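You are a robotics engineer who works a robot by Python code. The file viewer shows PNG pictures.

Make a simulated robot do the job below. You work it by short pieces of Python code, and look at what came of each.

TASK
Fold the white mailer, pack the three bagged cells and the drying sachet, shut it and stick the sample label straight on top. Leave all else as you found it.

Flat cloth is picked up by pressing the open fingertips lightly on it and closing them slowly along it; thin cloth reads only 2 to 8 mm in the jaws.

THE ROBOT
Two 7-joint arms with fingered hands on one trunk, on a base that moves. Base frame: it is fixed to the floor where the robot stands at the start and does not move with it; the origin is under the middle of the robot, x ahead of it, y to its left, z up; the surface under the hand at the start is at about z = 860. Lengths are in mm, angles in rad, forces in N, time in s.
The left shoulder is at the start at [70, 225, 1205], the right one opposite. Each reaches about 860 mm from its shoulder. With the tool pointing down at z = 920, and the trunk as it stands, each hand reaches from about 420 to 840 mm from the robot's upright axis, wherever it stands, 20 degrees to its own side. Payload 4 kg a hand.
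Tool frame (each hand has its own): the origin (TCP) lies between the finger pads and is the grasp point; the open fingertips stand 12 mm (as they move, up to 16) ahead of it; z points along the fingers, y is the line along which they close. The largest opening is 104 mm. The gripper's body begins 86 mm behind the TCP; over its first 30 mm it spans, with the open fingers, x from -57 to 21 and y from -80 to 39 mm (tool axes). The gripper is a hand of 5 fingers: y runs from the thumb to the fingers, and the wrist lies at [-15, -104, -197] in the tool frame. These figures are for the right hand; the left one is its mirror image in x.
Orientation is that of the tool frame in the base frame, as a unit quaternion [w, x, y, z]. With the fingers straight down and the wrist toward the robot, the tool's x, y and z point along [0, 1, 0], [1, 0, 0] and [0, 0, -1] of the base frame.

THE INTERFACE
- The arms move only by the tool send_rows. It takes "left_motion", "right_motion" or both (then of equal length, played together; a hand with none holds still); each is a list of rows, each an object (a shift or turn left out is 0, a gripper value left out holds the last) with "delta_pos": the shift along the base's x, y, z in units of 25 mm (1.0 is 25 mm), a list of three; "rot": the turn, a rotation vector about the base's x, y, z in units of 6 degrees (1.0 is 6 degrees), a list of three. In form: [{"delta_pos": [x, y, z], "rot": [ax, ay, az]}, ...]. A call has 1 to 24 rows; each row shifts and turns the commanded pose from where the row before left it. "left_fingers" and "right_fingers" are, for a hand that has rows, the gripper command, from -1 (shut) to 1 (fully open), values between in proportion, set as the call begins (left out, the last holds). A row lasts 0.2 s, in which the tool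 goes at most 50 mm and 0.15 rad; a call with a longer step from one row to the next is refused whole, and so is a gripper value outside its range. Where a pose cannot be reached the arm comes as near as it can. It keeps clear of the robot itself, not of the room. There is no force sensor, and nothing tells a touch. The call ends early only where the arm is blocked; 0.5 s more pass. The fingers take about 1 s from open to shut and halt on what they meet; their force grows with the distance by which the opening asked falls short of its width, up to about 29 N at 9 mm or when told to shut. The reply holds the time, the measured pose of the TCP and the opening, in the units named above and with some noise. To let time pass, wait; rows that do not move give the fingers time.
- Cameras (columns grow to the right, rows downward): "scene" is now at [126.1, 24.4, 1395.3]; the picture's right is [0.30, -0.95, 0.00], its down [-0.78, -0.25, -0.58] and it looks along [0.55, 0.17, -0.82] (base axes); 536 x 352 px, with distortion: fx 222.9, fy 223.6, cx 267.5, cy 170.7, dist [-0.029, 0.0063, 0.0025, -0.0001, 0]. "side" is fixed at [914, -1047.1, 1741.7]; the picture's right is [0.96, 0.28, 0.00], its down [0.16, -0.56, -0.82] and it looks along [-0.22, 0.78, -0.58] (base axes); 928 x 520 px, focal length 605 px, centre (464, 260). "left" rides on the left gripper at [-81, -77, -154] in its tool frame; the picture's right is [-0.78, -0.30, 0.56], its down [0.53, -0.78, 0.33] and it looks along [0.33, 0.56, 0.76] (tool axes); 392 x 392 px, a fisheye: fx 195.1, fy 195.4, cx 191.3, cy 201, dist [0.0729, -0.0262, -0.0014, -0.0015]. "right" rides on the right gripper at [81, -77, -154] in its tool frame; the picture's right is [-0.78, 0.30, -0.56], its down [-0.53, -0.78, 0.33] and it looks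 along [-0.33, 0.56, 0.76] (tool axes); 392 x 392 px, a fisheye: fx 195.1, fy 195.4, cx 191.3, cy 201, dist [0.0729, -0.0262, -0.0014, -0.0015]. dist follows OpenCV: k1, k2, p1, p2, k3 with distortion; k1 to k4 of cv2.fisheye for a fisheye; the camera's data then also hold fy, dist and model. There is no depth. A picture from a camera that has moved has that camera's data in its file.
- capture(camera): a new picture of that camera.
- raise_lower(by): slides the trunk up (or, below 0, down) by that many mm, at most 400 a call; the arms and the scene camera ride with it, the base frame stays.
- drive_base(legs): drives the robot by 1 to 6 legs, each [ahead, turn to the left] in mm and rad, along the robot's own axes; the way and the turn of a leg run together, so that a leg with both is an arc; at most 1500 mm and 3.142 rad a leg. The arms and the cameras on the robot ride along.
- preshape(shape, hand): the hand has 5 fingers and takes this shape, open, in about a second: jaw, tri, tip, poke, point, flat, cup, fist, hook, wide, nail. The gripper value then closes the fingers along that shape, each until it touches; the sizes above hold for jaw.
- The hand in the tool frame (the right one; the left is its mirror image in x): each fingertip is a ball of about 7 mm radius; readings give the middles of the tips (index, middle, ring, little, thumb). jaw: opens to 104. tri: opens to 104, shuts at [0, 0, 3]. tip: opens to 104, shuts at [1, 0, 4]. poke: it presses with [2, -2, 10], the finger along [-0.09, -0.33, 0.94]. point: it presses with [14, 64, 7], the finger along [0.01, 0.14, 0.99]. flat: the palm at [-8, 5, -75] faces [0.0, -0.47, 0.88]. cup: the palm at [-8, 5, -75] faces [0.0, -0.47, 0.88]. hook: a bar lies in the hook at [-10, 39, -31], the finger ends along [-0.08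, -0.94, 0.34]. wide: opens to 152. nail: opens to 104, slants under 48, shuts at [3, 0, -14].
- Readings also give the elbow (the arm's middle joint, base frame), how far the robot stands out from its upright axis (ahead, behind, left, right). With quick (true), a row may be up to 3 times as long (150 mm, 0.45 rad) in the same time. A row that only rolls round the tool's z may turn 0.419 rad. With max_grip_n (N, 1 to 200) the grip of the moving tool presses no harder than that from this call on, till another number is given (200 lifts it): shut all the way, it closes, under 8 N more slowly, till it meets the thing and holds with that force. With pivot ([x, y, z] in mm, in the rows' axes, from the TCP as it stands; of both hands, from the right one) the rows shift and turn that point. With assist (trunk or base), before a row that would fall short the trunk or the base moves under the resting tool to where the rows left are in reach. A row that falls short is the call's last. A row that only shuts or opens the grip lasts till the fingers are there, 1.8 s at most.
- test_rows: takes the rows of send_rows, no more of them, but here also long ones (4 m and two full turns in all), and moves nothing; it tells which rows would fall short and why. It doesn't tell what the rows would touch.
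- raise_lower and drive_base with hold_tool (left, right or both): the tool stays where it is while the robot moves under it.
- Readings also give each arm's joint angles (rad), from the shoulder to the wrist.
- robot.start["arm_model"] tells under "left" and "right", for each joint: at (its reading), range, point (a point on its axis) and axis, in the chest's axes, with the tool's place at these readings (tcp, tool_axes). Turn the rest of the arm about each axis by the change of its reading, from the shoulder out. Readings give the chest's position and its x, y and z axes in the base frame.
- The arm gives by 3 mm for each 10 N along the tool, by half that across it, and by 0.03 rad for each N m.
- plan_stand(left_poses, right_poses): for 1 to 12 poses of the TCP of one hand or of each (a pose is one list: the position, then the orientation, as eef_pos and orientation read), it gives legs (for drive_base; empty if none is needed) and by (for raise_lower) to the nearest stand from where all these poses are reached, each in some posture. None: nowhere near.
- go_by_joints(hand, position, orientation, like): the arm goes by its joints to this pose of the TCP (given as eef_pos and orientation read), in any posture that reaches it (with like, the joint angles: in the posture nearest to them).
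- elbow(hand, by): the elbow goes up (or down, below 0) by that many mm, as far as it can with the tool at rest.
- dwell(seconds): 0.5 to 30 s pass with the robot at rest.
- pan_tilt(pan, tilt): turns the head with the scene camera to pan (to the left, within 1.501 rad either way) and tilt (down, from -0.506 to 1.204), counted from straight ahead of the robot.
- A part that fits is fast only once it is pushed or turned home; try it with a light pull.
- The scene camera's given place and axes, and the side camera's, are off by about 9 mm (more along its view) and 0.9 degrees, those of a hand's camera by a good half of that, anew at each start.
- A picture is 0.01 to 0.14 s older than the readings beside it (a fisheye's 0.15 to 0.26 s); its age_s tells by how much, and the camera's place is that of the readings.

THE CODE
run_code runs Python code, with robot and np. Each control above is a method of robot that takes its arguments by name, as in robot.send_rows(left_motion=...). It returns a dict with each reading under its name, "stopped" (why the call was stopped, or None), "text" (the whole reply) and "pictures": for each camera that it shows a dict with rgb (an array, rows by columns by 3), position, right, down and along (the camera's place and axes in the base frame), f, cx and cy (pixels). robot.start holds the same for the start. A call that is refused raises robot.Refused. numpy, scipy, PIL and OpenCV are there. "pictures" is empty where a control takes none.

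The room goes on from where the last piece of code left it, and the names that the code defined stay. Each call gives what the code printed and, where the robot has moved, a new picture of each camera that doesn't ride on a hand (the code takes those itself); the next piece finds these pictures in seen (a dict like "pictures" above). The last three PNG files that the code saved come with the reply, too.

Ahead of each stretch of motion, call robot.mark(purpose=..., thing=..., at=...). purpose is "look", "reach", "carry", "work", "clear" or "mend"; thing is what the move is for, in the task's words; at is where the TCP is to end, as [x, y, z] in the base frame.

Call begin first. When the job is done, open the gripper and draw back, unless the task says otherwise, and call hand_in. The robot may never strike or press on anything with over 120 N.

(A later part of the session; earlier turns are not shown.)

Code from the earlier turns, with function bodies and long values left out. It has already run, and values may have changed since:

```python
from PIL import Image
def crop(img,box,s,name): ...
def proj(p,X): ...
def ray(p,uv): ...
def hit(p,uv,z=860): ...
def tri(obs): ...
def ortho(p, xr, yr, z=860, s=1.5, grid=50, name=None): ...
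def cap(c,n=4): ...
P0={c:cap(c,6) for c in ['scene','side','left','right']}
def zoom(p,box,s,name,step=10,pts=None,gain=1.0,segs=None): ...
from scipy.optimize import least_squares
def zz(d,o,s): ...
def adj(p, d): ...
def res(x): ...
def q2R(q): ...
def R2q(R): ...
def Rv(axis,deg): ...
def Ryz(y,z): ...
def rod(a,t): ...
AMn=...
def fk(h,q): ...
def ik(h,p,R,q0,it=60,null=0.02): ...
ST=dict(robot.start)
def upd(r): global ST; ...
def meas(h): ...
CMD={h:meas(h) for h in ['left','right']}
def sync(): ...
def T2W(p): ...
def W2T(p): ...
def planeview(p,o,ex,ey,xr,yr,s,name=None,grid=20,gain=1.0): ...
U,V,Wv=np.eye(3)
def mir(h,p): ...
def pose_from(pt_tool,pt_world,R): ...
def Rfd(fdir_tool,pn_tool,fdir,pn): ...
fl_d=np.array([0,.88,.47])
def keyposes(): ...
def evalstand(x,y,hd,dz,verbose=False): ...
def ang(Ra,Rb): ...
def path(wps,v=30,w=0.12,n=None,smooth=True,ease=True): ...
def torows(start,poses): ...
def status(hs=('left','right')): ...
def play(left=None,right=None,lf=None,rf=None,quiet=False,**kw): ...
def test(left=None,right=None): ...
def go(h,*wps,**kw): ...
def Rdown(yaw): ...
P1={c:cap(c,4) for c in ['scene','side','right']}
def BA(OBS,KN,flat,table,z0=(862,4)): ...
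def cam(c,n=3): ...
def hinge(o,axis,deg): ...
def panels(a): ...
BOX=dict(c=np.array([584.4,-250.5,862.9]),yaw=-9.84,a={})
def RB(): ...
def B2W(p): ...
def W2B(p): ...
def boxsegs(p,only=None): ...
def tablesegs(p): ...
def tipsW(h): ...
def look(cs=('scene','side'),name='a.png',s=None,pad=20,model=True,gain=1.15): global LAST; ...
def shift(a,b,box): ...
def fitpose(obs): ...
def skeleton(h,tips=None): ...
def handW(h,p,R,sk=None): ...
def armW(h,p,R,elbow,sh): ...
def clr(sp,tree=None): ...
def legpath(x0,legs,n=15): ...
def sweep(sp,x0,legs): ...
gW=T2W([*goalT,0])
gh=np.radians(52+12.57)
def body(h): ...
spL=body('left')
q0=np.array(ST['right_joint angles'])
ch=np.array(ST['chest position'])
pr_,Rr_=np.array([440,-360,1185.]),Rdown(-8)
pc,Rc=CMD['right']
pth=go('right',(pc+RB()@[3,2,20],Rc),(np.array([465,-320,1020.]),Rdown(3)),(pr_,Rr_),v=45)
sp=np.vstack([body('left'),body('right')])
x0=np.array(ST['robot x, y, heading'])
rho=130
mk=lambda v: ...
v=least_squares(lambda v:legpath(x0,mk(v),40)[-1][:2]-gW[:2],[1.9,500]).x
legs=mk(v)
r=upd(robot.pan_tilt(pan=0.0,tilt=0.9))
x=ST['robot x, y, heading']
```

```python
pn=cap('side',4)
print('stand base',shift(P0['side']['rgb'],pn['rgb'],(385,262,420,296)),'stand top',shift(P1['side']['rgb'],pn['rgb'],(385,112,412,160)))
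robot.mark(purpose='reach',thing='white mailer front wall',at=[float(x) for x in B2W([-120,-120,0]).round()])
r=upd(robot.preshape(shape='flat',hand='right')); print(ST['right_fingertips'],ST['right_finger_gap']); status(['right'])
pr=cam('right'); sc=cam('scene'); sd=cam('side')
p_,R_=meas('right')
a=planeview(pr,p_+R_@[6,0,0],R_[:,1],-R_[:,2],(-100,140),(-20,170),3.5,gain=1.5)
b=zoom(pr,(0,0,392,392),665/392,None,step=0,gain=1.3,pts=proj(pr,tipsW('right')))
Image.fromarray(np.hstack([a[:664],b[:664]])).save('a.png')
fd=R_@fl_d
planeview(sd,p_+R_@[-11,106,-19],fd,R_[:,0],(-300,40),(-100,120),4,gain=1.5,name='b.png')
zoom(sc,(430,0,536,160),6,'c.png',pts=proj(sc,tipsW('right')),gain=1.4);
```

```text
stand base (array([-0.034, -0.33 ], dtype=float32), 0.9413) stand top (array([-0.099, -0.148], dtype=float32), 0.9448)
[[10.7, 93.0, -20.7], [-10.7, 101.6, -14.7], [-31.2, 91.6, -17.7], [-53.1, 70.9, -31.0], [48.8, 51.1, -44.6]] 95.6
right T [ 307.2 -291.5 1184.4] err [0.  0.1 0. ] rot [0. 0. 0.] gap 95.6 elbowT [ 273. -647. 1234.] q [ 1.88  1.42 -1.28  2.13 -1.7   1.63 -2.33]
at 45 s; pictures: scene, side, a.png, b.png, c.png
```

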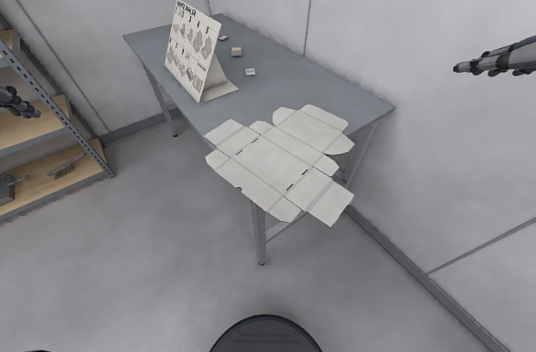

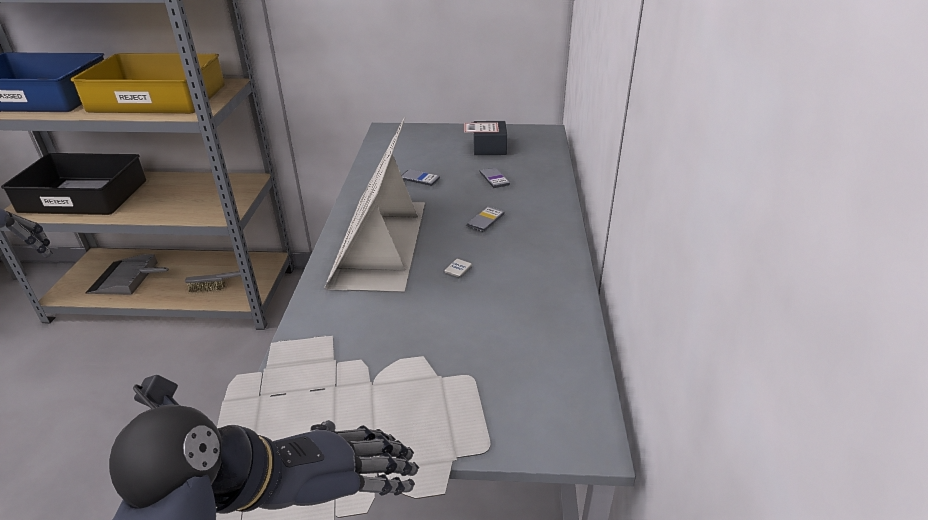

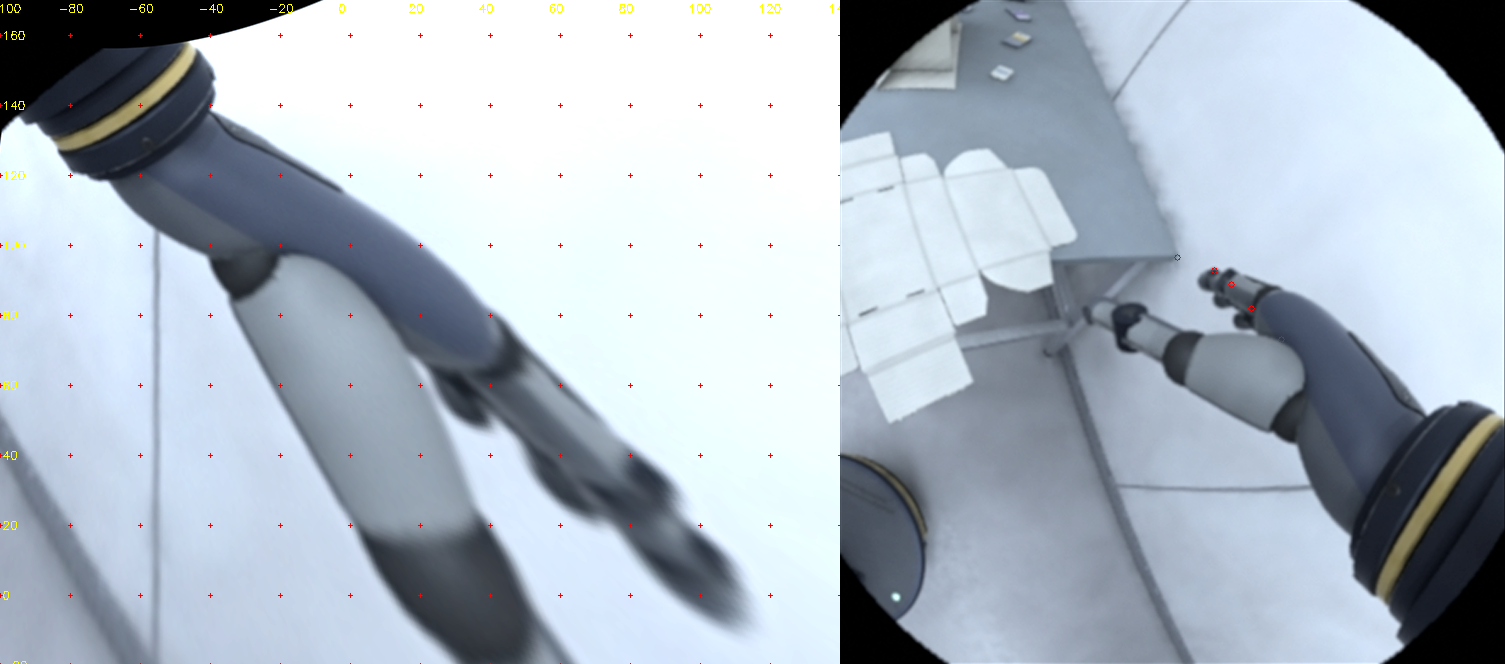

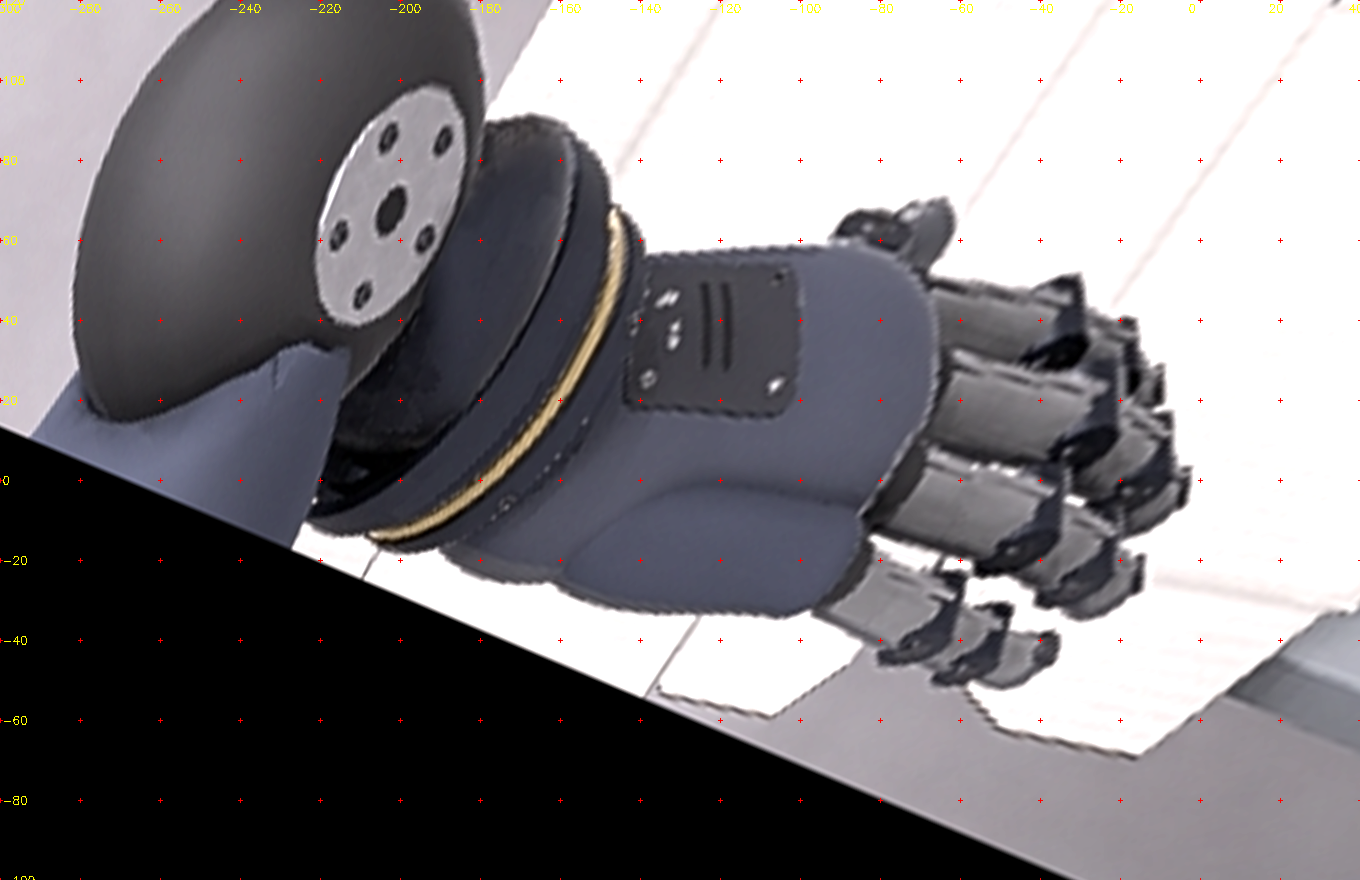

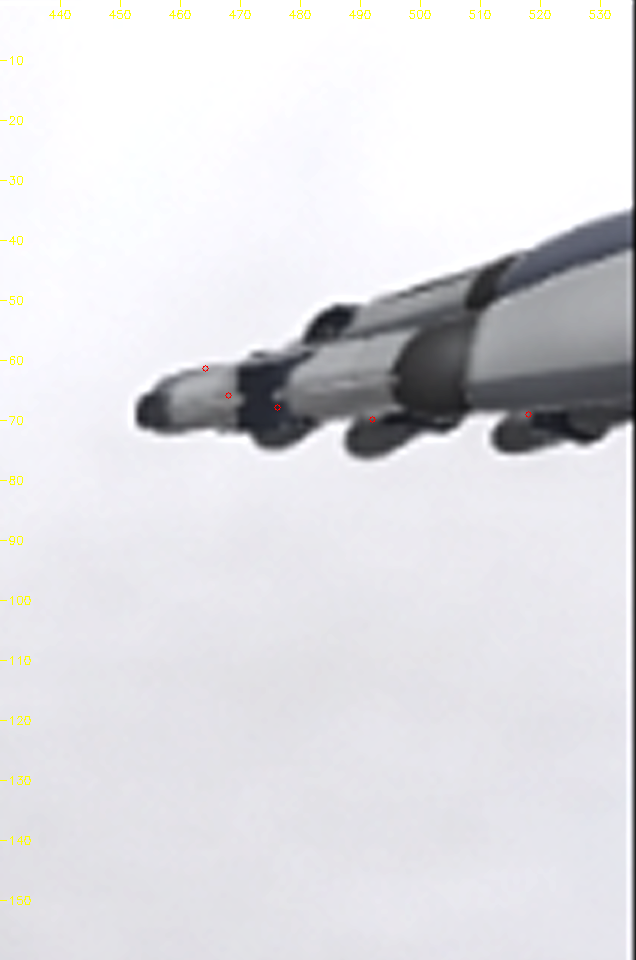

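```python
def refresh(): upd(robot.capture(camera='scene'))
refresh(); print(ST['time'],ST['right_fingertips'],ST['right_finger_gap'])
pr=cam('right'); sc=cam('scene')
a=zoom(pr,(100,100,392,340),3,None,gain=1.3,pts=proj(pr,tipsW('right'))); b=zoom(sc,(430,0,536,120),6,None,pts=proj(sc,tipsW('right')),gain=1.4)
Image.fromarray(np.hstack([a[:720],b[:720]])).save('a.png')
```

```text
44.9 [[10.7, 93.0, -20.7], [-10.7, 101.6, -14.7], [-31.2, 91.6, -17.7], [-53.1, 70.9, -31.0], [48.8, 51.1, -44.6]] 95.6
at 45 s; pictures: a.png
```

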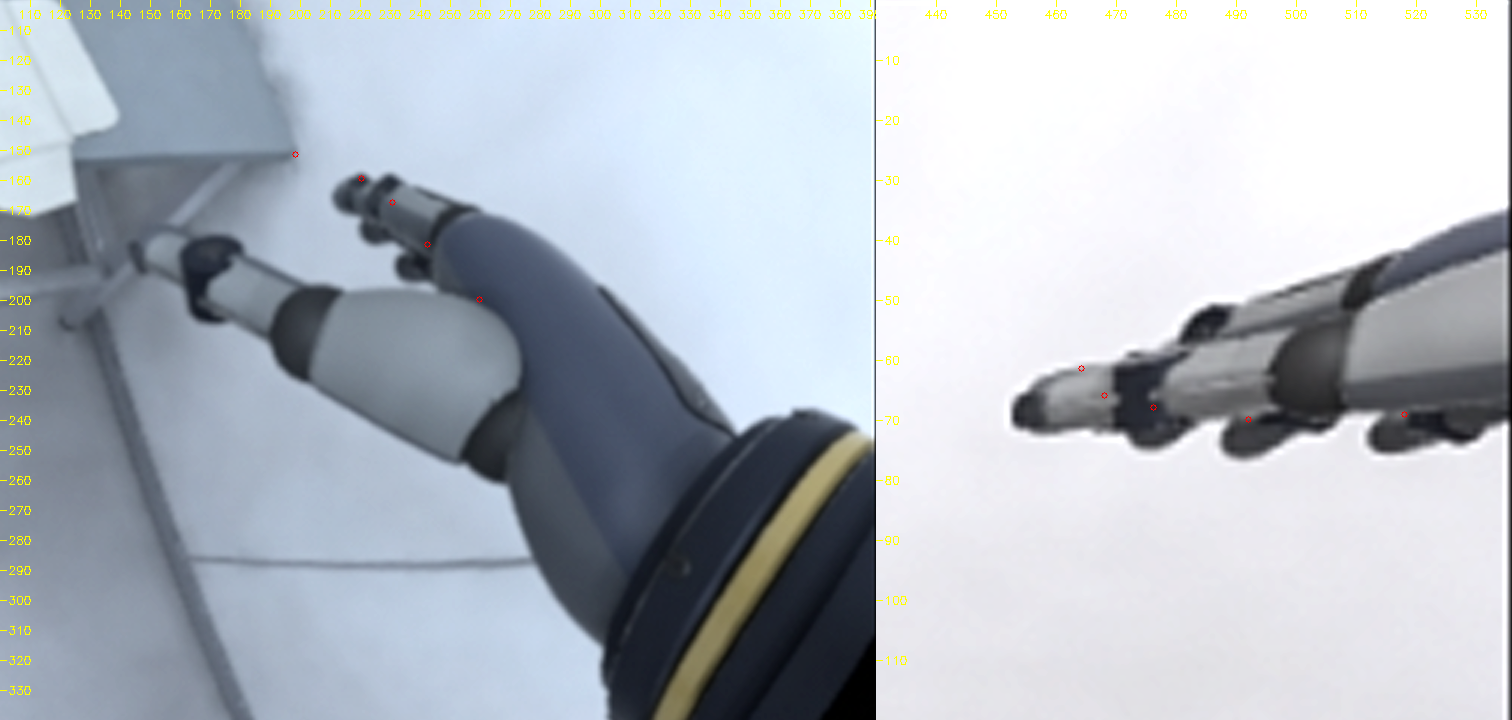

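```python
from matplotlib.path import Path as MPath
```

```text
Traceback (most recent call last):
  File "code32", line 2, in <module>
    from matplotlib.path import Path as MPath
ModuleNotFoundError: No module named 'matplotlib'
at 45 s; pictures: none, as the robot has not moved
```

```python
def polydist(q,pts):
    """distance from points to a flat polygon q (n,3)"""
    if len(q)<3: return np.full(len(pts),1e3)
    o=q[0]; e1=(q[1]-q[0]); e1=e1/np.linalg.norm(e1); n=np.sum([np.cross(q[i]-o,q[i+1]-o) for i in range(1,len(q)-1)],0); n/=np.linalg.norm(n); e2=np.cross(n,e1)
    Q=np.c_[(q-o)@e1,(q-o)@e2]; X=np.c_[(pts-o)@e1,(pts-o)@e2]; h=(pts-o)@n
    d=np.full(len(pts),1e9); ins=np.zeros(len(pts),bool)
    for i in range(len(Q)):
        a,b=Q[i],Q[(i+1)%len(Q)]; t=np.clip((X-a)@(b-a)/((b-a)@(b-a)),0,1); d=np.minimum(d,np.linalg.norm(X-a-t[:,None]*(b-a),axis=1))
        with np.errstate(all='ignore'): ins^=((a[1]>X[:,1])!=(b[1]>X[:,1]))&(X[:,0]<(b[0]-a[0])*(X[:,1]-a[1])/(b[1]-a[1])+a[0])
    return np.hypot(np.where(ins,0,d),h)
BOX['c'][2]=861.5   # box frame at the board's mid plane
PN=['idx','mid','ring','lit','thumb','palm','wrist','cam','fore','upper']
def tabled(sp):
    t=W2T(sp[:,:3]); d=np.c_[np.maximum(np.maximum(-t[:,0],t[:,0]-712),0),np.maximum(np.maximum(-t[:,1],t[:,1]-1490),0),np.maximum(np.maximum(t[:,2]-860,830-t[:,2]),0)]
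    return np.linalg.norm(d,axis=1)-sp[:,3]
def check(sp,a=None,lim=12,other=None):
    out=[]; b=W2B(sp[:,:3])
    for n,q in panels({**BOX['a'],**(a or {})}).items():
        if n.startswith('slot'): continue
        d=polydist(q,b)-sp[:,3]-1.5; i=d.argmin()
        if d[i]<lim: out.append(f'{n}:{PN[int(sp[i,4])]} {d[i]:.1f}')
    d=tabled(sp); i=d.argmin()
    if d[i]<lim: out.append(f'TABLE:{PN[int(sp[i,4])]} {d[i]:.1f}')
    c=clr(sp)
    if c[0]<40: out.append(f'STAND:{PN[c[1]]} {c[0]}')
    if other is not None:
        D=np.linalg.norm(sp[:,None,:3]-other[None,:,:3],axis=2)-sp[:,3,None]-other[None,:,3]; i,j=np.unravel_index(D.argmin(),D.shape)
        if D[i,j]<30: out.append(f'OTHER:{PN[int(sp[i,4])]}-{PN[int(other[j,4])]} {D[i,j]:.0f}')
    return out
def BP(p,R): return B2W(p),RB()@R
def jawtips(op):
    o=np.array([[6,58.5,3.4],[-10.7,59,4.2],[-27.6,59,0.4],[-43,57,-19],[0,-59.5,2]]); s=np.array([[6,7,4],[-11,7,4],[-27,8,0],[-42,10,-12],[0,-8,3.]])
    k=op/104; t=s+(o-s)*k; t[:,2]+=4*k*(1-k)*3.5; return t
FLAT=np.array([[11,98,-28],[-11,106,-22],[-31,97,-25],[-53,76,-37],[42,55,-52.]])
skF=skeleton('right',FLAT); skL=skeleton('left',jawtips(26))
fdir=np.array([0,75,55.]); fdir/=np.linalg.norm(fdir); fnrm=np.array([0,-fdir[2],fdir[1]])
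holdL=BP([22,15,13],Ryz(U,-Wv)); spL=handW('left',*holdL,skL)
def frontpose(a,gap=0,out=0):
    R0=Rv(U,8)@Rfd(fdir,fnrm,V,-Wv); p0=np.array([-71-47,-68-out,-10.5-gap])-R0@FLAT[1]
    M=hinge([-71,0,0],V,a); return BP(M[:3,:3]@p0+M[:3,3],M[:3,:3]@R0)
for a in (0,30,60,90,105,120,130): print(a,check(handW('right',*frontpose(a),skF),dict(front=a),other=spL),check(spL,dict(front=a)))
```

```text
0 ['base:lit 10.5', 'front:mid 2.0', 'eFR:ring 1.6', 'oR:lit 7.0'] ['base:mid -2.2', 'TABLE:mid 0.8']
30 ['base:lit 10.5', 'front:mid 2.0', 'eFR:ring 1.6', 'oR:lit 7.0'] ['base:mid -2.2', 'TABLE:mid 0.8']
60 ['base:lit 10.5', 'front:mid 2.0', 'eFR:ring 1.6', 'oR:lit 7.0'] ['base:mid -2.2', 'TABLE:mid 0.8']
90 ['base:lit 10.5', 'front:mid 2.0', 'eFR:ring 1.6', 'oR:lit 7.0'] ['base:mid -2.2', 'TABLE:mid 0.8']
105 ['base:lit 10.5', 'front:mid 2.0', 'eFR:ring 1.6', 'oR:lit 7.0'] ['base:mid -2.2', 'TABLE:mid 0.8']
120 ['base:lit 10.5', 'front:mid 2.0', 'eFR:ring 1.6', 'oR:lit 7.0'] ['base:mid -2.2', 'TABLE:mid 0.8']
130 ['base:lit 10.5', 'front:mid 2.0', 'eFR:ring 1.6', 'oR:lit 7.0'] ['base:mid -2.2', 'front:thumb 11.9', 'TABLE:mid 0.8']
at 45 s; pictures: none, as the robot has not moved
```

```python
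hovL=(holdL[0]+[0,0,25],holdL[1])
preR=frontpose(0,gap=12,out=130)
pL_=go('left',(hovL[0]+RB()@[-50,30,90],hovL[1]),hovL,v=45)
pR_=go('right',(preR[0]+RB()@[0,-40,90],preR[1]),preR,v=45)
n=max(len(pL_),len(pR_)); pL_=go('left',(hovL[0]+RB()@[-50,30,90],hovL[1]),hovL,n=n); pR_=go('right',(preR[0]+RB()@[0,-40,90],preR[1]),preR,n=n)
for a,b in zip(pL_,pR_):
    c=check(handW('right',*b,skF),lim=25,other=handW('left',*a,skL))+check(handW('left',*a,skL),lim=10)
    if c: print(c)
r=test(left=pL_,right=pR_+[frontpose(a) for a in (0,20,40,60,80,100,120)])
```

```text
['iR:lit 16.2']
['iR:lit 9.4']
['eFR:mid 24.8', 'iR:lit 21.0']
right hand would fall short: row 3, 4, 5, 6, 7, 8, 9, 10, 11, 12, 13, 14, 15, 16, 17, 18, 19 (row 3: joint 4 at its end (1 is at the shoulder); short by 5.0 mm and 0.017 rad; another posture of the arm reaches the last pose; with assist the robot looks for a place from which the rows are in reach)
left fingertips at the last pose, as now bent (base frame): [[488.0, -426.0, 896.0], [482.0, -410.0, 895.0], [476.0, -394.0, 899.0], [467.0, -382.0, 918.0], [380.0, -470.0, 897.0]]
right fingertips at the last pose, as now bent (base frame): [[405.0, -559.0, 931.0], [392.0, -554.0, 911.0], [383.0, -568.0, 895.0], [380.0, -596.0, 880.0], [432.0, -597.0, 969.0]]
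at 45 s; pictures: scene, side
```

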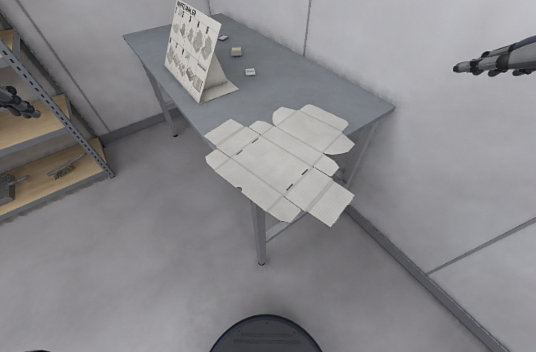

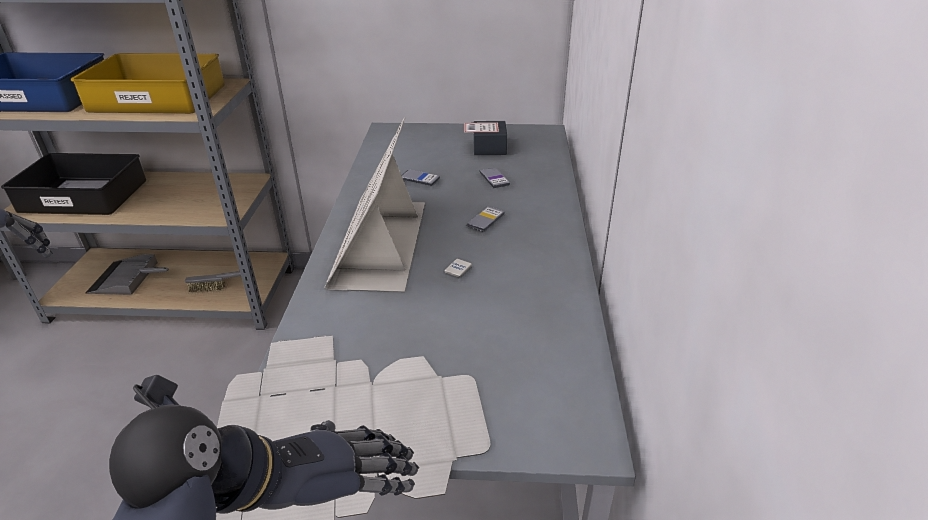

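```python
def chest(): 
    return np.array(ST['chest position']),Rv(Wv,np.degrees(ST['robot x, y, heading'][2])+1e-9)
def ikW(h,p,R,q0,**k):
    ch,Rb=chest(); q,ep,er,pts=ik(h,(p-ch)@Rb,Rb.T@R,q0,**k); return q,ep,er,pts@Rb.T+ch
def track(h,poses,q0,null=0.03):
    out=[]; q=np.array(q0,float); m=AMn[h]
    for p,R in poses:
        q,ep,er,pts=ikW(h,p,R,q,it=15,null=null); out.append((q,ep,er,pts,min((q-m['rng'][:,0]).min(),(m['rng'][:,1]-q).min())))
    return out
def backpose(a,gap=0,out=0,r=50,dv=0):
    R0=Rv(U,4)@Rfd(fdir,fnrm,V,Wv); p0=np.array([71+r,-92-out+dv,-9.5-gap])-R0@FLAT[1]
    M=hinge([71,0,0],-V,a); return BP(M[:3,:3]@p0+M[:3,3],M[:3,:3]@R0)
preR=frontpose(0,gap=12,out=125)
keys=[('pre',preR),('f0',frontpose(0)),('f60',frontpose(60)),('f120',frontpose(120)),('f90o',frontpose(90,out=120)),('b60o',backpose(60,out=120)),('b0o',backpose(0,out=90)),('b0',backpose(0)),('b60',backpose(60)),('b115',backpose(115)),
 ('ears',BP([0,-150,40.],Ryz(U,V-0.4*Wv))),('ears2',BP([0,-85,40.],Ryz(U,V-0.4*Wv))),('flap0',BP(*pose_from([-11,84,-13],[0,-225,-9],Ryz(Wv+V,0.74*V-0.67*Wv)))),('flap90',BP(*pose_from([-11,84,-13],[0,-118,115],Ryz(Wv+V,0.5*V-0.87*Wv)))),('pinch',BP([-10,-106,25.],Ryz(V,-Wv)))]
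sols=[]
rs=np.random.RandomState(0)
for i in range(40):
    q0=np.array([rs.uniform(0,1.5),rs.uniform(0.3,1.6),rs.uniform(-1.8,0),1.8,rs.uniform(-2.5,2.5),rs.uniform(-1.5,1.5),rs.uniform(-2.5,2.5)])
    q,ep,er,pts=ikW('right',*preR,q0,it=80,null=0.1)
    if ep<1 and er<0.01 and not any(np.abs(q-s).max()<1.0 for s in sols): sols.append(q)
for s in sols:
    print('---',s.round(2)); q=s; prev=preR
    for n,k in keys:
        t=track('right',path([prev,k],v=30),q); q=t[-1][0]; prev=k
        print(n,q.round(2),'err',round(max(x[1] for x in t),1),'marg',round(min(x[4] for x in t),2),'elbowB',W2B(t[-1][3][3]).round())
```

```text
--- [-0.42  0.69 -0.46  1.84 -0.45  0.39  0.75]
pre [-0.42  0.69 -0.46  1.84 -0.45  0.39  0.75] err 0.0 marg 0.68 elbowB [-199. -727.  102.]
f0 [-0.03  0.56 -0.76  1.75 -0.5   0.14  0.86] err 0.0 marg 0.68 elbowB [-153. -635.   60.]
f60 [ 0.1   0.71 -0.94  1.94  0.05  0.1   1.49] err 0.0 marg 0.57 elbowB [-102. -644.   89.]
f120 [ 0.3   0.84 -1.05  1.97  0.65  0.27  2.11] err 0.0 marg 0.55 elbowB [ -51. -641.  128.]
f90o [-0.09  1.11 -0.9   2.12  0.51  0.43  1.61] err 0.0 marg 0.39 elbowB [ -77. -735.  187.]
b60o [ 0.55  1.13 -1.25  1.39  0.28  1.17  2.77] err 0.0 marg 0.23 elbowB [  -8. -677.  215.]
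b0o [ 1.19  0.79 -2.51  1.2   1.37  1.61  2.97] err 12.6 marg 0.03 elbowB [  49. -544.  242.]
b0 [ 1.17  0.63 -2.4   1.09  1.43  1.48  2.97] err 13.3 marg 0.03 elbowB [  44. -492.  225.]
b60 [ 1.21  0.82 -2.14  1.28  0.86  1.18  2.49] err 11.4 marg 0.03 elbowB [  52. -548.  254.]
b115 [ 1.16  0.98 -1.93  1.57  0.51  0.67  1.73] err 0.0 marg 0.44 elbowB [  45. -596.  261.]
ears [ 0.53  0.91 -1.3   2.14  2.57  1.01 -0.24] err 0.0 marg 0.29 elbowB [ -14. -629.  162.]
ears2 [ 0.61  0.72 -1.29  2.    2.65  1.03 -0.33] err 0.0 marg 0.21 elbowB [ -14. -569.  136.]
flap0 [ 0.54  1.15 -1.58  1.67  0.85  0.75  0.01] err 0.0 marg 0.26 elbowB [ -13. -685.  215.]
flap90 [ 0.34  1.07 -0.71  2.13  1.1  -0.41 -0.1 ] err 0.0 marg 0.38 elbowB [ -25. -682.  191.]
pinch [ 0.78  0.61 -0.92  1.82  0.94 -1.17  0.07] err 0.0 marg 0.39 elbowB [   7. -514.  157.]
--- [ 0.62  1.   -1.92  1.84 -1.83 -0.79  2.56]
pre [ 0.62  1.   -1.91  1.84 -1.84 -0.79  2.56] err 0.0 marg 0.44 elbowB [  -8. -648.  185.]
f0 [ 0.65  0.75 -1.72  1.75 -1.57 -0.58  2.38] err 0.0 marg 0.45 elbowB [ -11. -576.  143.]
f60 [ 0.78  0.82 -1.79  1.94 -1.58 -0.54  2.97] err 17.7 marg 0.03 elbowB [  11. -580.  175.]
f120 [ 1.48  0.77 -2.42  1.9  -1.59 -0.95  2.97] err 73.9 marg 0.03 elbowB [  65. -524.  310.]
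f90o [ 1.4   1.   -2.54  2.16 -1.7  -1.01  2.97] err 71.8 marg 0.03 elbowB [  52. -601.  299.]
b60o [ 1.26  1.06 -2.3   1.39 -2.36 -1.35 -0.68] err 224.4 marg 0.03 elbowB [  42. -621.  280.]
b0o [ 0.95  0.92 -2.01  1.21 -2.08 -1.41  0.23] err 0.0 marg 0.3 elbowB [  29. -596.  216.]
b0 [ 0.95  0.75 -1.92  1.1  -2.06 -1.28  0.24] err 0.0 marg 0.58 elbowB [  29. -541.  194.]
b60 [ 1.09  0.86 -1.92  1.28 -2.44 -1.11 -0.57] err 0.0 marg 0.42 elbowB [  43. -566.  235.]
b115 [ 1.19  0.97 -1.96  1.57 -2.6  -0.68 -1.43] err 0.0 marg 0.25 elbowB [  47. -594.  264.]
ears [ 1.18  0.86 -2.08  2.14 -0.54 -1.24 -2.97] err 0.5 marg 0.03 elbowB [  50. -561.  252.]
ears2 [ 1.26  0.66 -2.08  2.   -0.4  -1.26 -2.95] err 0.0 marg 0.03 elbowB [  53. -492.  254.]
flap0 [ 0.27  1.13 -1.23  1.67 -2.49 -0.67 -2.97] err 12.3 marg 0.03 elbowB [ -37. -702.  196.]
flap90 [ 0.79  1.2  -1.26  2.13 -2.39  0.21 -2.76] err 0.0 marg 0.03 elbowB [  10. -675.  254.]
pinch [ 1.26  0.74 -1.55  1.83 -2.04  0.82 -2.82] err 0.0 marg 0.18 elbowB [  58. -513.  268.]
--- [-0.39 -0.34  0.51  1.84  1.37 -1.41 -1.79]
pre [-0.41 -0.31  0.48  1.84  1.39 -1.38 -1.79] err 0.0 marg 0.09 elbowB [-406. -516.   49.]
f0 [-0.3  -0.26  0.13  1.75  1.27 -1.03 -1.66] err 0.0 marg 0.11 elbowB [-373. -498.   36.]
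f60 [-0.34 -0.13 -0.03  1.94  1.33 -1.02 -0.43] err 0.0 marg 0.16 elbowB [-359. -540.   31.]
f120 [-0.23 -0.02 -0.02  1.97  1.53 -0.98  0.67] err 0.0 marg 0.29 elbowB [-310. -544.   21.]
f90o [-0.55  0.12  0.14  2.12  1.74 -1.07  0.02] err 0.0 marg 0.39 elbowB [-352. -646.   57.]
b60o [ 0.02  0.43  0.22  1.39  2.17 -1.47  0.43] err 0.0 marg 0.42 elbowB [-151. -605.   50.]
b0o [ 0.08  0.29  0.24  1.21  2.28 -1.3   1.24] err 0.0 marg 0.54 elbowB [-164. -559.   35.]
b0 [ 0.24  0.16  0.19  1.1   2.16 -1.23  1.2 ] err 0.0 marg 0.57 elbowB [-153. -495.   36.]
b60 [ 0.25  0.21  0.17  1.28  1.91 -1.41  0.46] err 0.0 marg 0.56 elbowB [-142. -505.   39.]
b115 [ 0.13  0.27  0.07  1.57  1.63 -1.29 -0.21] err 0.0 marg 0.6 elbowB [-159. -543.   34.]
ears [-0.26 -0.29  0.07  2.14  0.36 -0.7   0.7 ] err 0.0 marg 0.12 elbowB [-371. -485.   36.]
ears2 [-0.15 -0.33 -0.03  2.    0.14 -0.64  0.85] err 0.0 marg 0.07 elbowB [-352. -450.   35.]
flap0 [-0.1   1.   -0.68  1.67  0.14  0.58  0.52] err 0.0 marg 0.16 elbowB [ -91. -722.  157.]
flap90 [ 1.06  1.21 -1.57  2.13  0.31 -0.15  0.88] err 0.0 marg 0.38 elbowB [  22. -667.  281.]
pinch [ 1.64  0.67 -2.05  1.83  1.16 -0.53  0.54] err 0.0 marg 0.39 elbowB [  66. -484.  355.]
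--- [ 0.13  1.01 -1.29  1.84  0.96  0.54 -0.39]
pre [ 0.13  1.01 -1.29  1.84  0.96  0.54 -0.39] err 0.0 marg 0.68 elbowB [ -65. -698.  157.]
f0 [ 0.21  0.7  -1.12  1.75  1.11  0.24 -0.56] err 0.0 marg 0.68 elbowB [ -86. -625.   91.]
f60 [ 0.42  0.82 -1.35  1.94  1.31  0.29  0.38] err 0.0 marg 0.57 elbowB [ -39. -621.  129.]
f120 [ 0.71  0.91 -1.56  1.97  1.24  0.5   1.67] err 0.0 marg 0.55 elbowB [   6. -611.  182.]
f90o [ 0.5   1.2  -1.6   2.12  0.98  0.61  1.23] err 0.0 marg 0.39 elbowB [ -18. -699.  224.]
b60o [ 0.88  1.14 -1.73  1.39  0.5   1.23  2.62] err 0.0 marg 0.38 elbowB [  16. -659.  245.]
b0o [ 1.19  0.79 -2.51  1.2   1.37  1.61  2.97] err 12.6 marg 0.03 elbowB [  49. -544.  242.]
b0 [ 1.17  0.63 -2.4   1.09  1.43  1.48  2.97] err 13.3 marg 0.03 elbowB [  44. -492.  225.]
b60 [ 1.21  0.82 -2.14  1.28  0.86  1.18  2.49] err 11.4 marg 0.03 elbowB [  52. -548.  254.]
b115 [ 1.16  0.98 -1.93  1.57  0.51  0.67  1.73] err 0.0 marg 0.44 elbowB [  45. -596.  261.]
ears [ 0.53  0.91 -1.3   2.14  2.57  1.01 -0.24] err 0.0 marg 0.29 elbowB [ -14. -629.  162.]
ears2 [ 0.61  0.72 -1.29  2.    2.65  1.03 -0.33] err 0.0 marg 0.21 elbowB [ -14. -569.  136.]
flap0 [ 0.54  1.15 -1.58  1.67  0.85  0.75  0.01] err 0.0 marg 0.26 elbowB [ -13. -685.  215.]
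flap90 [ 0.34  1.07 -0.71  2.13  1.1  -0.41 -0.1 ] err 0.0 marg 0.38 elbowB [ -25. -682.  191.]
pinch [ 0.78  0.61 -0.92  1.82  0.94 -1.17  0.07] err 0.0 marg 0.39 elbowB [   7. -514.  157.]
--- [-0.44  0.66 -0.41  1.84  2.59 -0.41 -2.31]
pre [-0.45  0.64 -0.39  1.84  2.53 -0.42 -2.26] err 0.0 marg 0.33 elbowB [-216. -724.   96.]
f0 [-0.09  0.5  -0.66  1.75  2.19 -0.19 -1.89] err 0.0 marg 0.4 elbowB [-176. -634.   52.]
f60 [ 0.02  0.66 -0.83  1.94  2.4  -0.13 -0.91] err 0.0 marg 0.46 elbowB [-125. -646.   78.]
f120 [ 0.03  0.67 -0.67  1.97  2.54 -0.26  0.08] err 0.0 marg 0.3 elbowB [-119. -648.   81.]
f90o [-0.53  0.67 -0.22  2.12  2.27 -0.54 -0.31] err 0.0 marg 0.38 elbowB [-220. -741.  111.]
b60o [ 0.    0.67 -0.07  1.39  2.5  -1.28  0.25] err 0.0 marg 0.35 elbowB [-115. -656.   88.]
b0o [ 0.06  0.41  0.06  1.21  2.5  -1.21  1.14] err 0.0 marg 0.34 elbowB [-146. -590.   47.]
b0 [ 0.23  0.25  0.04  1.1   2.33 -1.15  1.14] err 0.0 marg 0.41 elbowB [-139. -517.   40.]
b60 [ 0.24  0.26  0.1   1.28  1.99 -1.35  0.44] err 0.0 marg 0.56 elbowB [-134. -519.   43.]
b115 [ 0.12  0.31  0.03  1.57  1.67 -1.25 -0.22] err 0.0 marg 0.64 elbowB [-152. -553.   38.]
ears [-0.27 -0.26  0.06  2.14  0.34 -0.69  0.74] err 0.0 marg 0.14 elbowB [-367. -491.   34.]
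ears2 [-0.15 -0.31 -0.04  2.    0.13 -0.64  0.88] err 0.0 marg 0.09 elbowB [-349. -453.   33.]
flap0 [-0.11  0.99 -0.67  1.67  0.12  0.58  0.54] err 0.0 marg 0.17 elbowB [ -93. -722.  155.]
flap90 [ 1.07  1.21 -1.59  2.13  0.29 -0.15  0.9 ] err 0.0 marg 0.38 elbowB [  23. -666.  282.]
pinch [ 1.66  0.66 -2.09  1.83  1.16 -0.51  0.56] err 0.0 marg 0.39 elbowB [  66. -481.  362.]
at 45 s; pictures: none, as the robot has not moved
```

```python
mid=(preR[0]+RB()@[-10,-70,90],preR[1])
q,ep,er,pts=ikW('right',*mid,[-0.44,0.66,-0.41,1.84,2.45,-0.5,-2.2],null=0.0); print(q.round(2),ep,W2B(mid[0]).round(),W2B(pts[3]).round())
qa=np.array(ST['right_joint angles']); ch,Rb=chest()
for k in np.linspace(0,1,9):
    p_,R_,pts,_=fk('right',qa+(q-qa)*k); p_=Rb@p_+ch; R_=Rb@R_; sp=handW('right',p_,R_,skF)
    print(round(k,2),W2T(p_).round(),W2T(Rb@pts[3]+ch).round(),check(sp,lim=80),'max t1',W2T(sp[:,:3])[:,0].max().round())
```

```text
[-0.84  0.8  -0.07  2.18  2.58 -0.41 -2.2 ] 1.2716787635503626e-07 [-139. -324.  -22.] [-231. -796.  178.]
0.0 [ 307. -293. 1185.] [ 273. -649. 1235.] [] max t1 398.0
0.12 [ 155. -250. 1140.] [ 286. -622. 1214.] [] max t1 248.0
0.25 [  46. -239. 1187.] [ 291. -603. 1177.] [] max t1 247.0
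0.38 [  47. -210. 1261.] [ 284. -596. 1129.] [] max t1 251.0
0.5 [ 135. -158. 1259.] [ 263. -607. 1079.] [] max t1 289.0
0.62 [ 220. -124. 1141.] [ 227. -635. 1036.] [] max t1 264.0
0.75 [ 220. -147.  971.] [ 180. -676. 1011.] ['oR:thumb 68.1', 'sR:thumb 66.3', 'iR:thumb 64.9'] max t1 182.0
0.88 [ 140. -218.  855.] [ 125. -726. 1011.] ['eFR:idx 52.0', 'oR:idx 57.3', 'sR:idx 56.2', 'iR:idx 47.9'] max t1 150.0
1.0 [  55. -294.  839.] [  69. -775. 1040.] ['iR:lit 63.2'] max t1 116.0
at 45 s; pictures: none, as the robot has not moved
```

```python
mid=(preR[0]+RB()@[20,-50,160],preR[1])
q,ep,er,pts=ikW('right',*mid,[-0.44,0.66,-0.41,1.84,2.45,-0.5,-2.2],null=0.0); print(q.round(2),ep,W2B(mid[0]).round(),W2B(pts[3]).round())
for k in np.linspace(0,1,17):
    p_,R_,pts,_=fk('right',qa+(q-qa)*k); p_=Rb@p_+ch; R_=Rb@R_; c=check(handW('right',p_,R_,skF),lim=80)
    if c: print(round(k,2),c)
robot.mark(purpose='reach',thing='white mailer front wall',at=[float(x) for x in frontpose(0)[0].round()])
def gbj(h,pose,like):
    r=upd(robot.go_by_joints(hand=h,position=[float(x) for x in pose[0]],orientation=R2q(pose[1]),like=[float(x) for x in like])); CMD[h]=pose; print('stopped',r['stopped'],'t',ST['time']); status([h])
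gbj('right',mid,q); print(ST['right_fingertips'])
FLAT=np.array(ST['right_fingertips']); skF=skeleton('right',FLAT)
preR=frontpose(0,gap=10,out=125)
pL_=go('left',(hovL[0]+RB()@[-50,30,90],hovL[1]),hovL,v=45); n=len(pL_)
pR_=go('right',(preR[0]+RB()@[-12,-20,40],preR[1]),preR,n=n)
for a,b in zip(pL_,pR_):
    c=check(handW('right',*b,skF),lim=20,other=handW('left',*a,skL))+check(handW('left',*a,skL),lim=10)
    if c: print(c)
r=test(left=pL_,right=pR_+[frontpose(a) for a in (0,20,40,60,80,100,120)])
```

```text
[-0.83  0.99  0.03  2.34  2.62 -0.25 -2.01] 0.00010456323854499177 [-109. -304.   48.] [-175. -801.  210.]
Traceback (most recent call last):
  File "code37", line 10, in <module>
    gbj('right',mid,q); print(ST['right_fingertips'])
    ~~~^^^^^^^^^^^^^^^
  File "code37", line 9, in gbj
    r=upd(robot.go_by_joints(hand=h,position=[float(x) for x in pose[0]],orientation=R2q(pose[1]),like=[float(x) for x in like])); CMD[h]=pose; print('stopped',r['stopped'],'t',ST['time']); status([h])
          ~~~~~~~~~~~~~~~~~~^^^^^^^^^^^^^^^^^^^^^^^^^^^^^^^^^^^^^^^^^^^^^^^^^^^^^^^^^^^^^^^^^^^^^^^^^^^^^^^^^^^^^^^^^^^^^^^^^^^^
Refused: it found no way there; nothing moved
at 45 s; pictures: scene, side
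```

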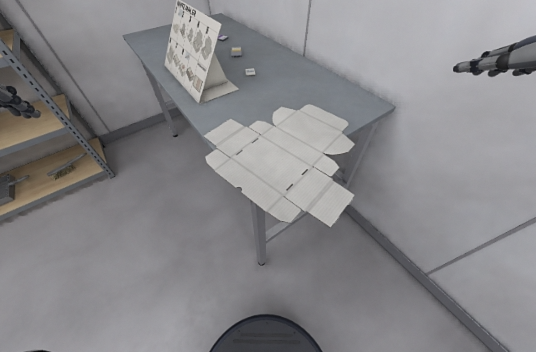

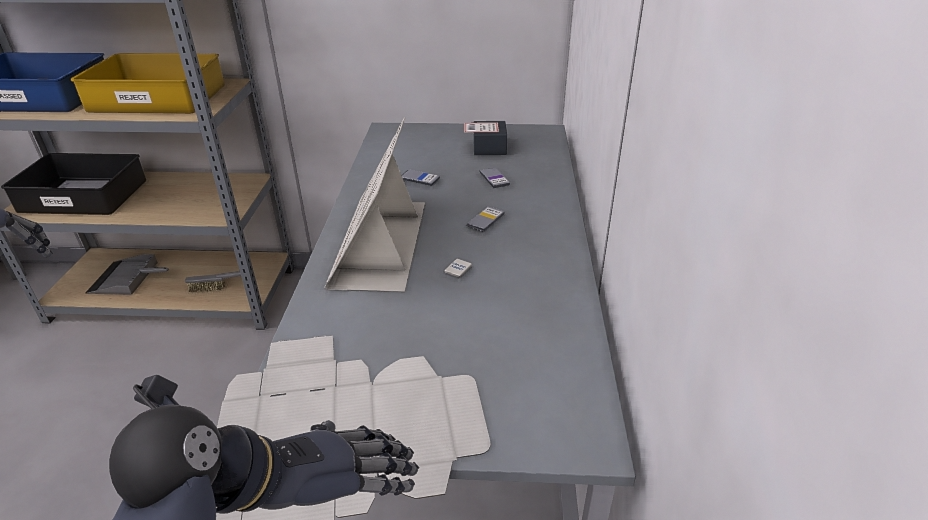

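```python
def jdev(h,qa,qb,sk):
    ch,Rb=chest(); ps=[]; cl=1e9
    for k in np.linspace(0,1,21):
        p_,R_,pts,_=fk(h,qa+(qb-qa)*k); p_=Rb@p_+ch; ps.append(p_)
        if sk is not None and k>0.4:
            sp=handW(h,p_,Rb@R_,sk); b=W2B(sp[:,:3]); cl=min(cl,min((polydist(q_,b)-sp[:,3]).min() for q_ in panels(BOX['a']).values()),tabled(sp).min())
    ps=np.array(ps); d=ps[-1]-ps[0]; t=np.clip((ps-ps[0])@d/(d@d),0,1)
    return np.linalg.norm(ps-ps[0]-t[:,None]*d,axis=1).max(),min(ps[0,2],ps[-1,2])-ps[:,2].min(),cl
res=[]
for off in ([-10,-30,60],[-10,-70,90],[20,-50,160],[-30,0,160],[60,0,200],[-40,20,100]):
    for like in ([-0.44,0.66,-0.41,1.84,2.45,-0.5,-2.2],[0.13,1.01,-1.29,1.84,0.96,0.54,-0.39],[-0.2,0.8,-0.7,1.9,1.6,0.0,-1.0],[0.5,1.1,-1.7,1.9,1.2,0.7,-0.6]):
        m_=(preR[0]+RB()@np.array(off,float),preR[1]); q,ep,er,pts=ikW('right',*m_,like,null=0.0)
        print(off,q.round(2),round(ep,1),np.round(jdev('right',qa,q,skF)))
```

```text
[-10, -30, 60] [-0.63  0.75 -0.26  2.08  2.5  -0.36 -2.17] 0.0 [266.   0.  11.]
[-10, -30, 60] [ 0.03  1.19 -1.21  2.08  1.07  0.53 -0.51] 0.0 [176.   0.  28.]
[-10, -30, 60] [-0.68  0.5  -0.07  2.08  2.02 -0.56 -1.79] 0.0 [287.   0.  16.]
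[-10, -30, 60] [ 0.46  1.2  -1.71  2.08  1.25  0.68 -0.62] 0.0 [182.   0.  28.]
[-10, -70, 90] [-0.84  0.8  -0.07  2.18  2.58 -0.41 -2.2 ] 0.0 [266.   5.  34.]
[-10, -70, 90] [-0.02  1.35 -1.23  2.18  1.05  0.62 -0.48] 0.0 [166.   0.  65.]
[-10, -70, 90] [-0.84  0.54  0.08  2.18  2.1  -0.62 -1.8 ] 0.0 [288.   2.  37.]
[-10, -70, 90] [ 0.46  1.36 -1.75  2.18  1.15  0.72 -0.55] 0.0 [171.   0.  65.]
[20, -50, 160] [-0.83  0.99  0.03  2.34  2.62 -0.25 -2.01] 0.0 [270.   0. 105.]
[20, -50, 160] [ 0.06  1.5  -1.11  2.34  1.19  0.52 -0.45] 0.0 [178.   0. 121.]
[20, -50, 160] [-0.8   0.76  0.13  2.34  2.05 -0.43 -1.5 ] 0.0 [281.   0. 110.]
[20, -50, 160] [ 0.6   1.51 -1.67  2.34  1.23  0.55 -0.47] 0.0 [179.   0. 121.]
[-30, 0, 160] [-0.52  1.   -0.41  2.42  2.46  0.03 -1.96] 0.0 [259.   0.  96.]
[-30, 0, 160] [-0.12  1.23 -0.91  2.42  1.7   0.33 -1.11] 0.0 [218.   0. 107.]
[-30, 0, 160] [-0.35  1.14 -0.63  2.42  1.74  0.19 -1.18] 0.0 [225.   0. 103.]
[-30, 0, 160] [ 0.49  1.3  -1.58  2.42  1.7   0.53 -1.04] 0.0 [215.   0. 113.]
[60, 0, 200] [-0.42  1.18 -0.2   2.34  2.6  -0.08 -1.75] 0.0 [272.   0. 137.]
[60, 0, 200] [ 0.21  1.44 -0.97  2.34  1.37  0.28 -0.43] 0.0 [202.   0. 139.]
[60, 0, 200] [-0.48  0.96 -0.04  2.34  1.77 -0.28 -1.  ] 0.0 [269.   0. 134.]
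[60, 0, 200] [ 0.75  1.46 -1.54  2.34  1.43  0.35 -0.47] 0.0 [203.   0. 139.]
[-40, 20, 100] [-0.45  0.82 -0.52  2.23  2.4  -0.06 -2.04] 0.0 [258.   0.  50.]
[-40, 20, 100] [-0.12  1.04 -0.96  2.23  1.48  0.28 -0.99] 0.0 [211.   0.  60.]
[-40, 20, 100] [-0.28  0.96 -0.76  2.23  1.34  0.16 -0.91] 0.0 [213.   0.  56.]
[-40, 20, 100] [ 0.43  1.12 -1.6   2.23  1.61  0.57 -1.01] 0.0 [210.   0.  66.]
at 45 s; pictures: none, as the robot has not moved
```

```python
mid=(preR[0]+RB()@[-10,-70,90],preR[1])
q,ep,er,pts=ikW('right',*mid,[0.13,1.01,-1.29,1.84,0.96,0.54,-0.39],null=0.0)
gbj('right',mid,q); print(ST['right_fingertips'])
FLAT=np.array(ST['right_fingertips']); skF=skeleton('right',FLAT)
preR=frontpose(0,gap=10,out=115)
pL_=go('left',(hovL[0]+RB()@[-50,30,90],hovL[1]),hovL,v=45); n=len(pL_)
pR_=go('right',(preR[0]+RB()@[-12,-25,30],preR[1]),preR,n=n)
for a,b in zip(pL_,pR_):
    c=check(handW('right',*b,skF),lim=20,other=handW('left',*a,skL))+check(handW('left',*a,skL),lim=10)
    if c: print(c)
r=test(left=pL_,right=pR_+[frontpose(a) for a in (0,20,40,60,80,100,120)])
```

```text
stopped None t 49.2
right T [  55.3 -293.4  839.5] err [-0.1  0.8  0.2] rot [-0.3  0.2  0. ] gap 0.0 elbowT [ 236. -694. 1117.] q [-0.02  1.36 -1.23  2.19  1.06  0.62 -0.49]
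[[12.4, 96.5, -25.0], [-11.4, 105.8, -20.5], [-31.9, 98.4, -24.6], [-54.2, 73.6, -32.5], [40.9, 56.3, -46.5]]
['iR:lit 17.3']
['iR:lit 14.7']
['iR:lit 13.2']
['eFR:mid 19.7', 'iR:lit 13.0']
['eFR:mid 14.8', 'iR:lit 13.4']
['eFR:mid 12.2', 'iR:lit 15.3']
['eFR:mid 12.7', 'iR:lit 18.7']
['eFR:mid 14.1']
every row is in reach
left fingertips at the last pose, as now bent (base frame): [[488.0, -426.0, 896.0], [482.0, -410.0, 895.0], [476.0, -394.0, 899.0], [467.0, -382.0, 918.0], [380.0, -470.0, 897.0]]
right fingertips at the last pose, as now bent (base frame): [[411.0, -558.0, 930.0], [399.0, -552.0, 908.0], [391.0, -566.0, 891.0], [383.0, -596.0, 878.0], [434.0, -596.0, 961.0]]
at 49 s; pictures: scene, side
```

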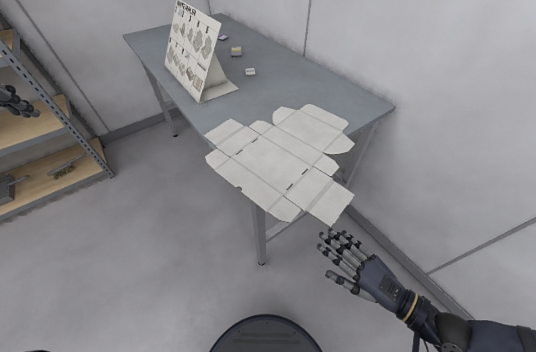

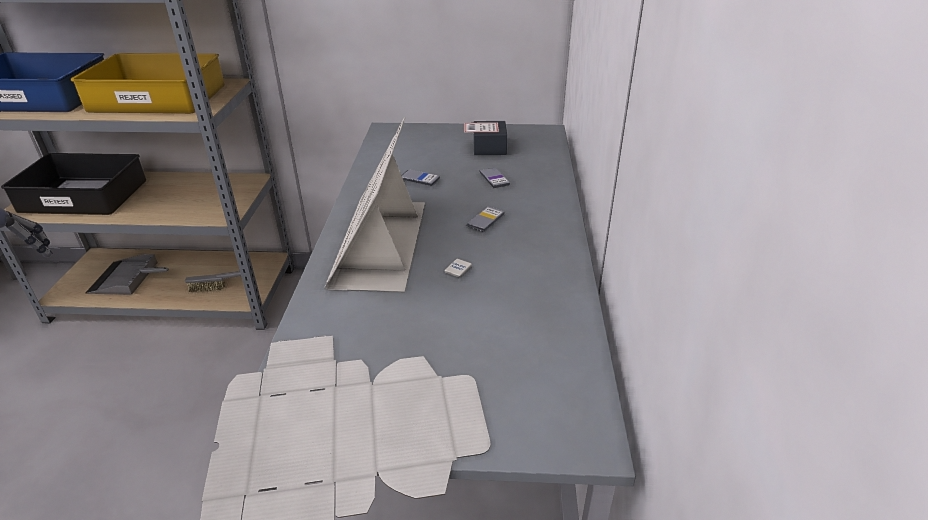

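```python
play(left=pL_,right=pR_,lf=-0.5)
print(ST['left_fingertips'],ST['right_fingertips']); print(W2B(tipsW('left')).round(1)); print(W2B(tipsW('right')).round(1))
look(('left',),s=3.2); look(('right','scene'),'b.png')
```

```text
["left joints allow a turn about the tool's z of: [1.222, -1.745]", "right joints allow a turn about the tool's z of: [2.618, -2.094]"]
t 53.6 rows 15
left T [135.8  71.3 895.5] err [-2.6 -0.2 -4. ] rot [-0.2 -0.  -0.2] gap 25.4 elbowT [-268.   14. 1025.] q [ 0.94  0.22 -0.9   1.35  0.77 -1.2   0.1 ]
right T [  48.4 -215.3  751.6] err [ 1.  -0.4 -0.9] rot [-0.1  0.1  0. ] gap 0.0 elbowT [ 209. -641. 1015.] q [ 0.12  1.   -1.25  1.85  0.97  0.51 -0.41]
[[-6.0, 20.7, 4.2], [10.2, 19.9, 4.2], [26.7, 19.4, 0.1], [43.6, 22.9, -12.0], [-0.5, -20.5, 3.1]] [[12.4, 96.5, -25.0], [-11.4, 105.8, -20.5], [-31.9, 98.4, -24.6], [-54.6, 74.7, -34.0], [40.9, 56.3, -46.5]]
[[40.1  9.3 29.8]
 [39.4 25.5 29.8]
 [38.9 42.  33.8]
 [42.5 58.9 45.9]
 [-1.1 14.9 30.9]]
[[-140.8 -193.4  -24.7]
 [-117.  -183.6  -21.4]
 [ -96.5 -191.7  -23.7]
 [ -73.8 -215.3  -33.5]
 [-169.3 -237.2  -37.2]]
left box (0, 0, 392, 392) scale 3.2
right box (0, 0, 392, 392) scale 2.041
scene box (181, 83, 372, 246) scale 4.908
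at 54 s; pictures: scene, side, a.png, b.png
```

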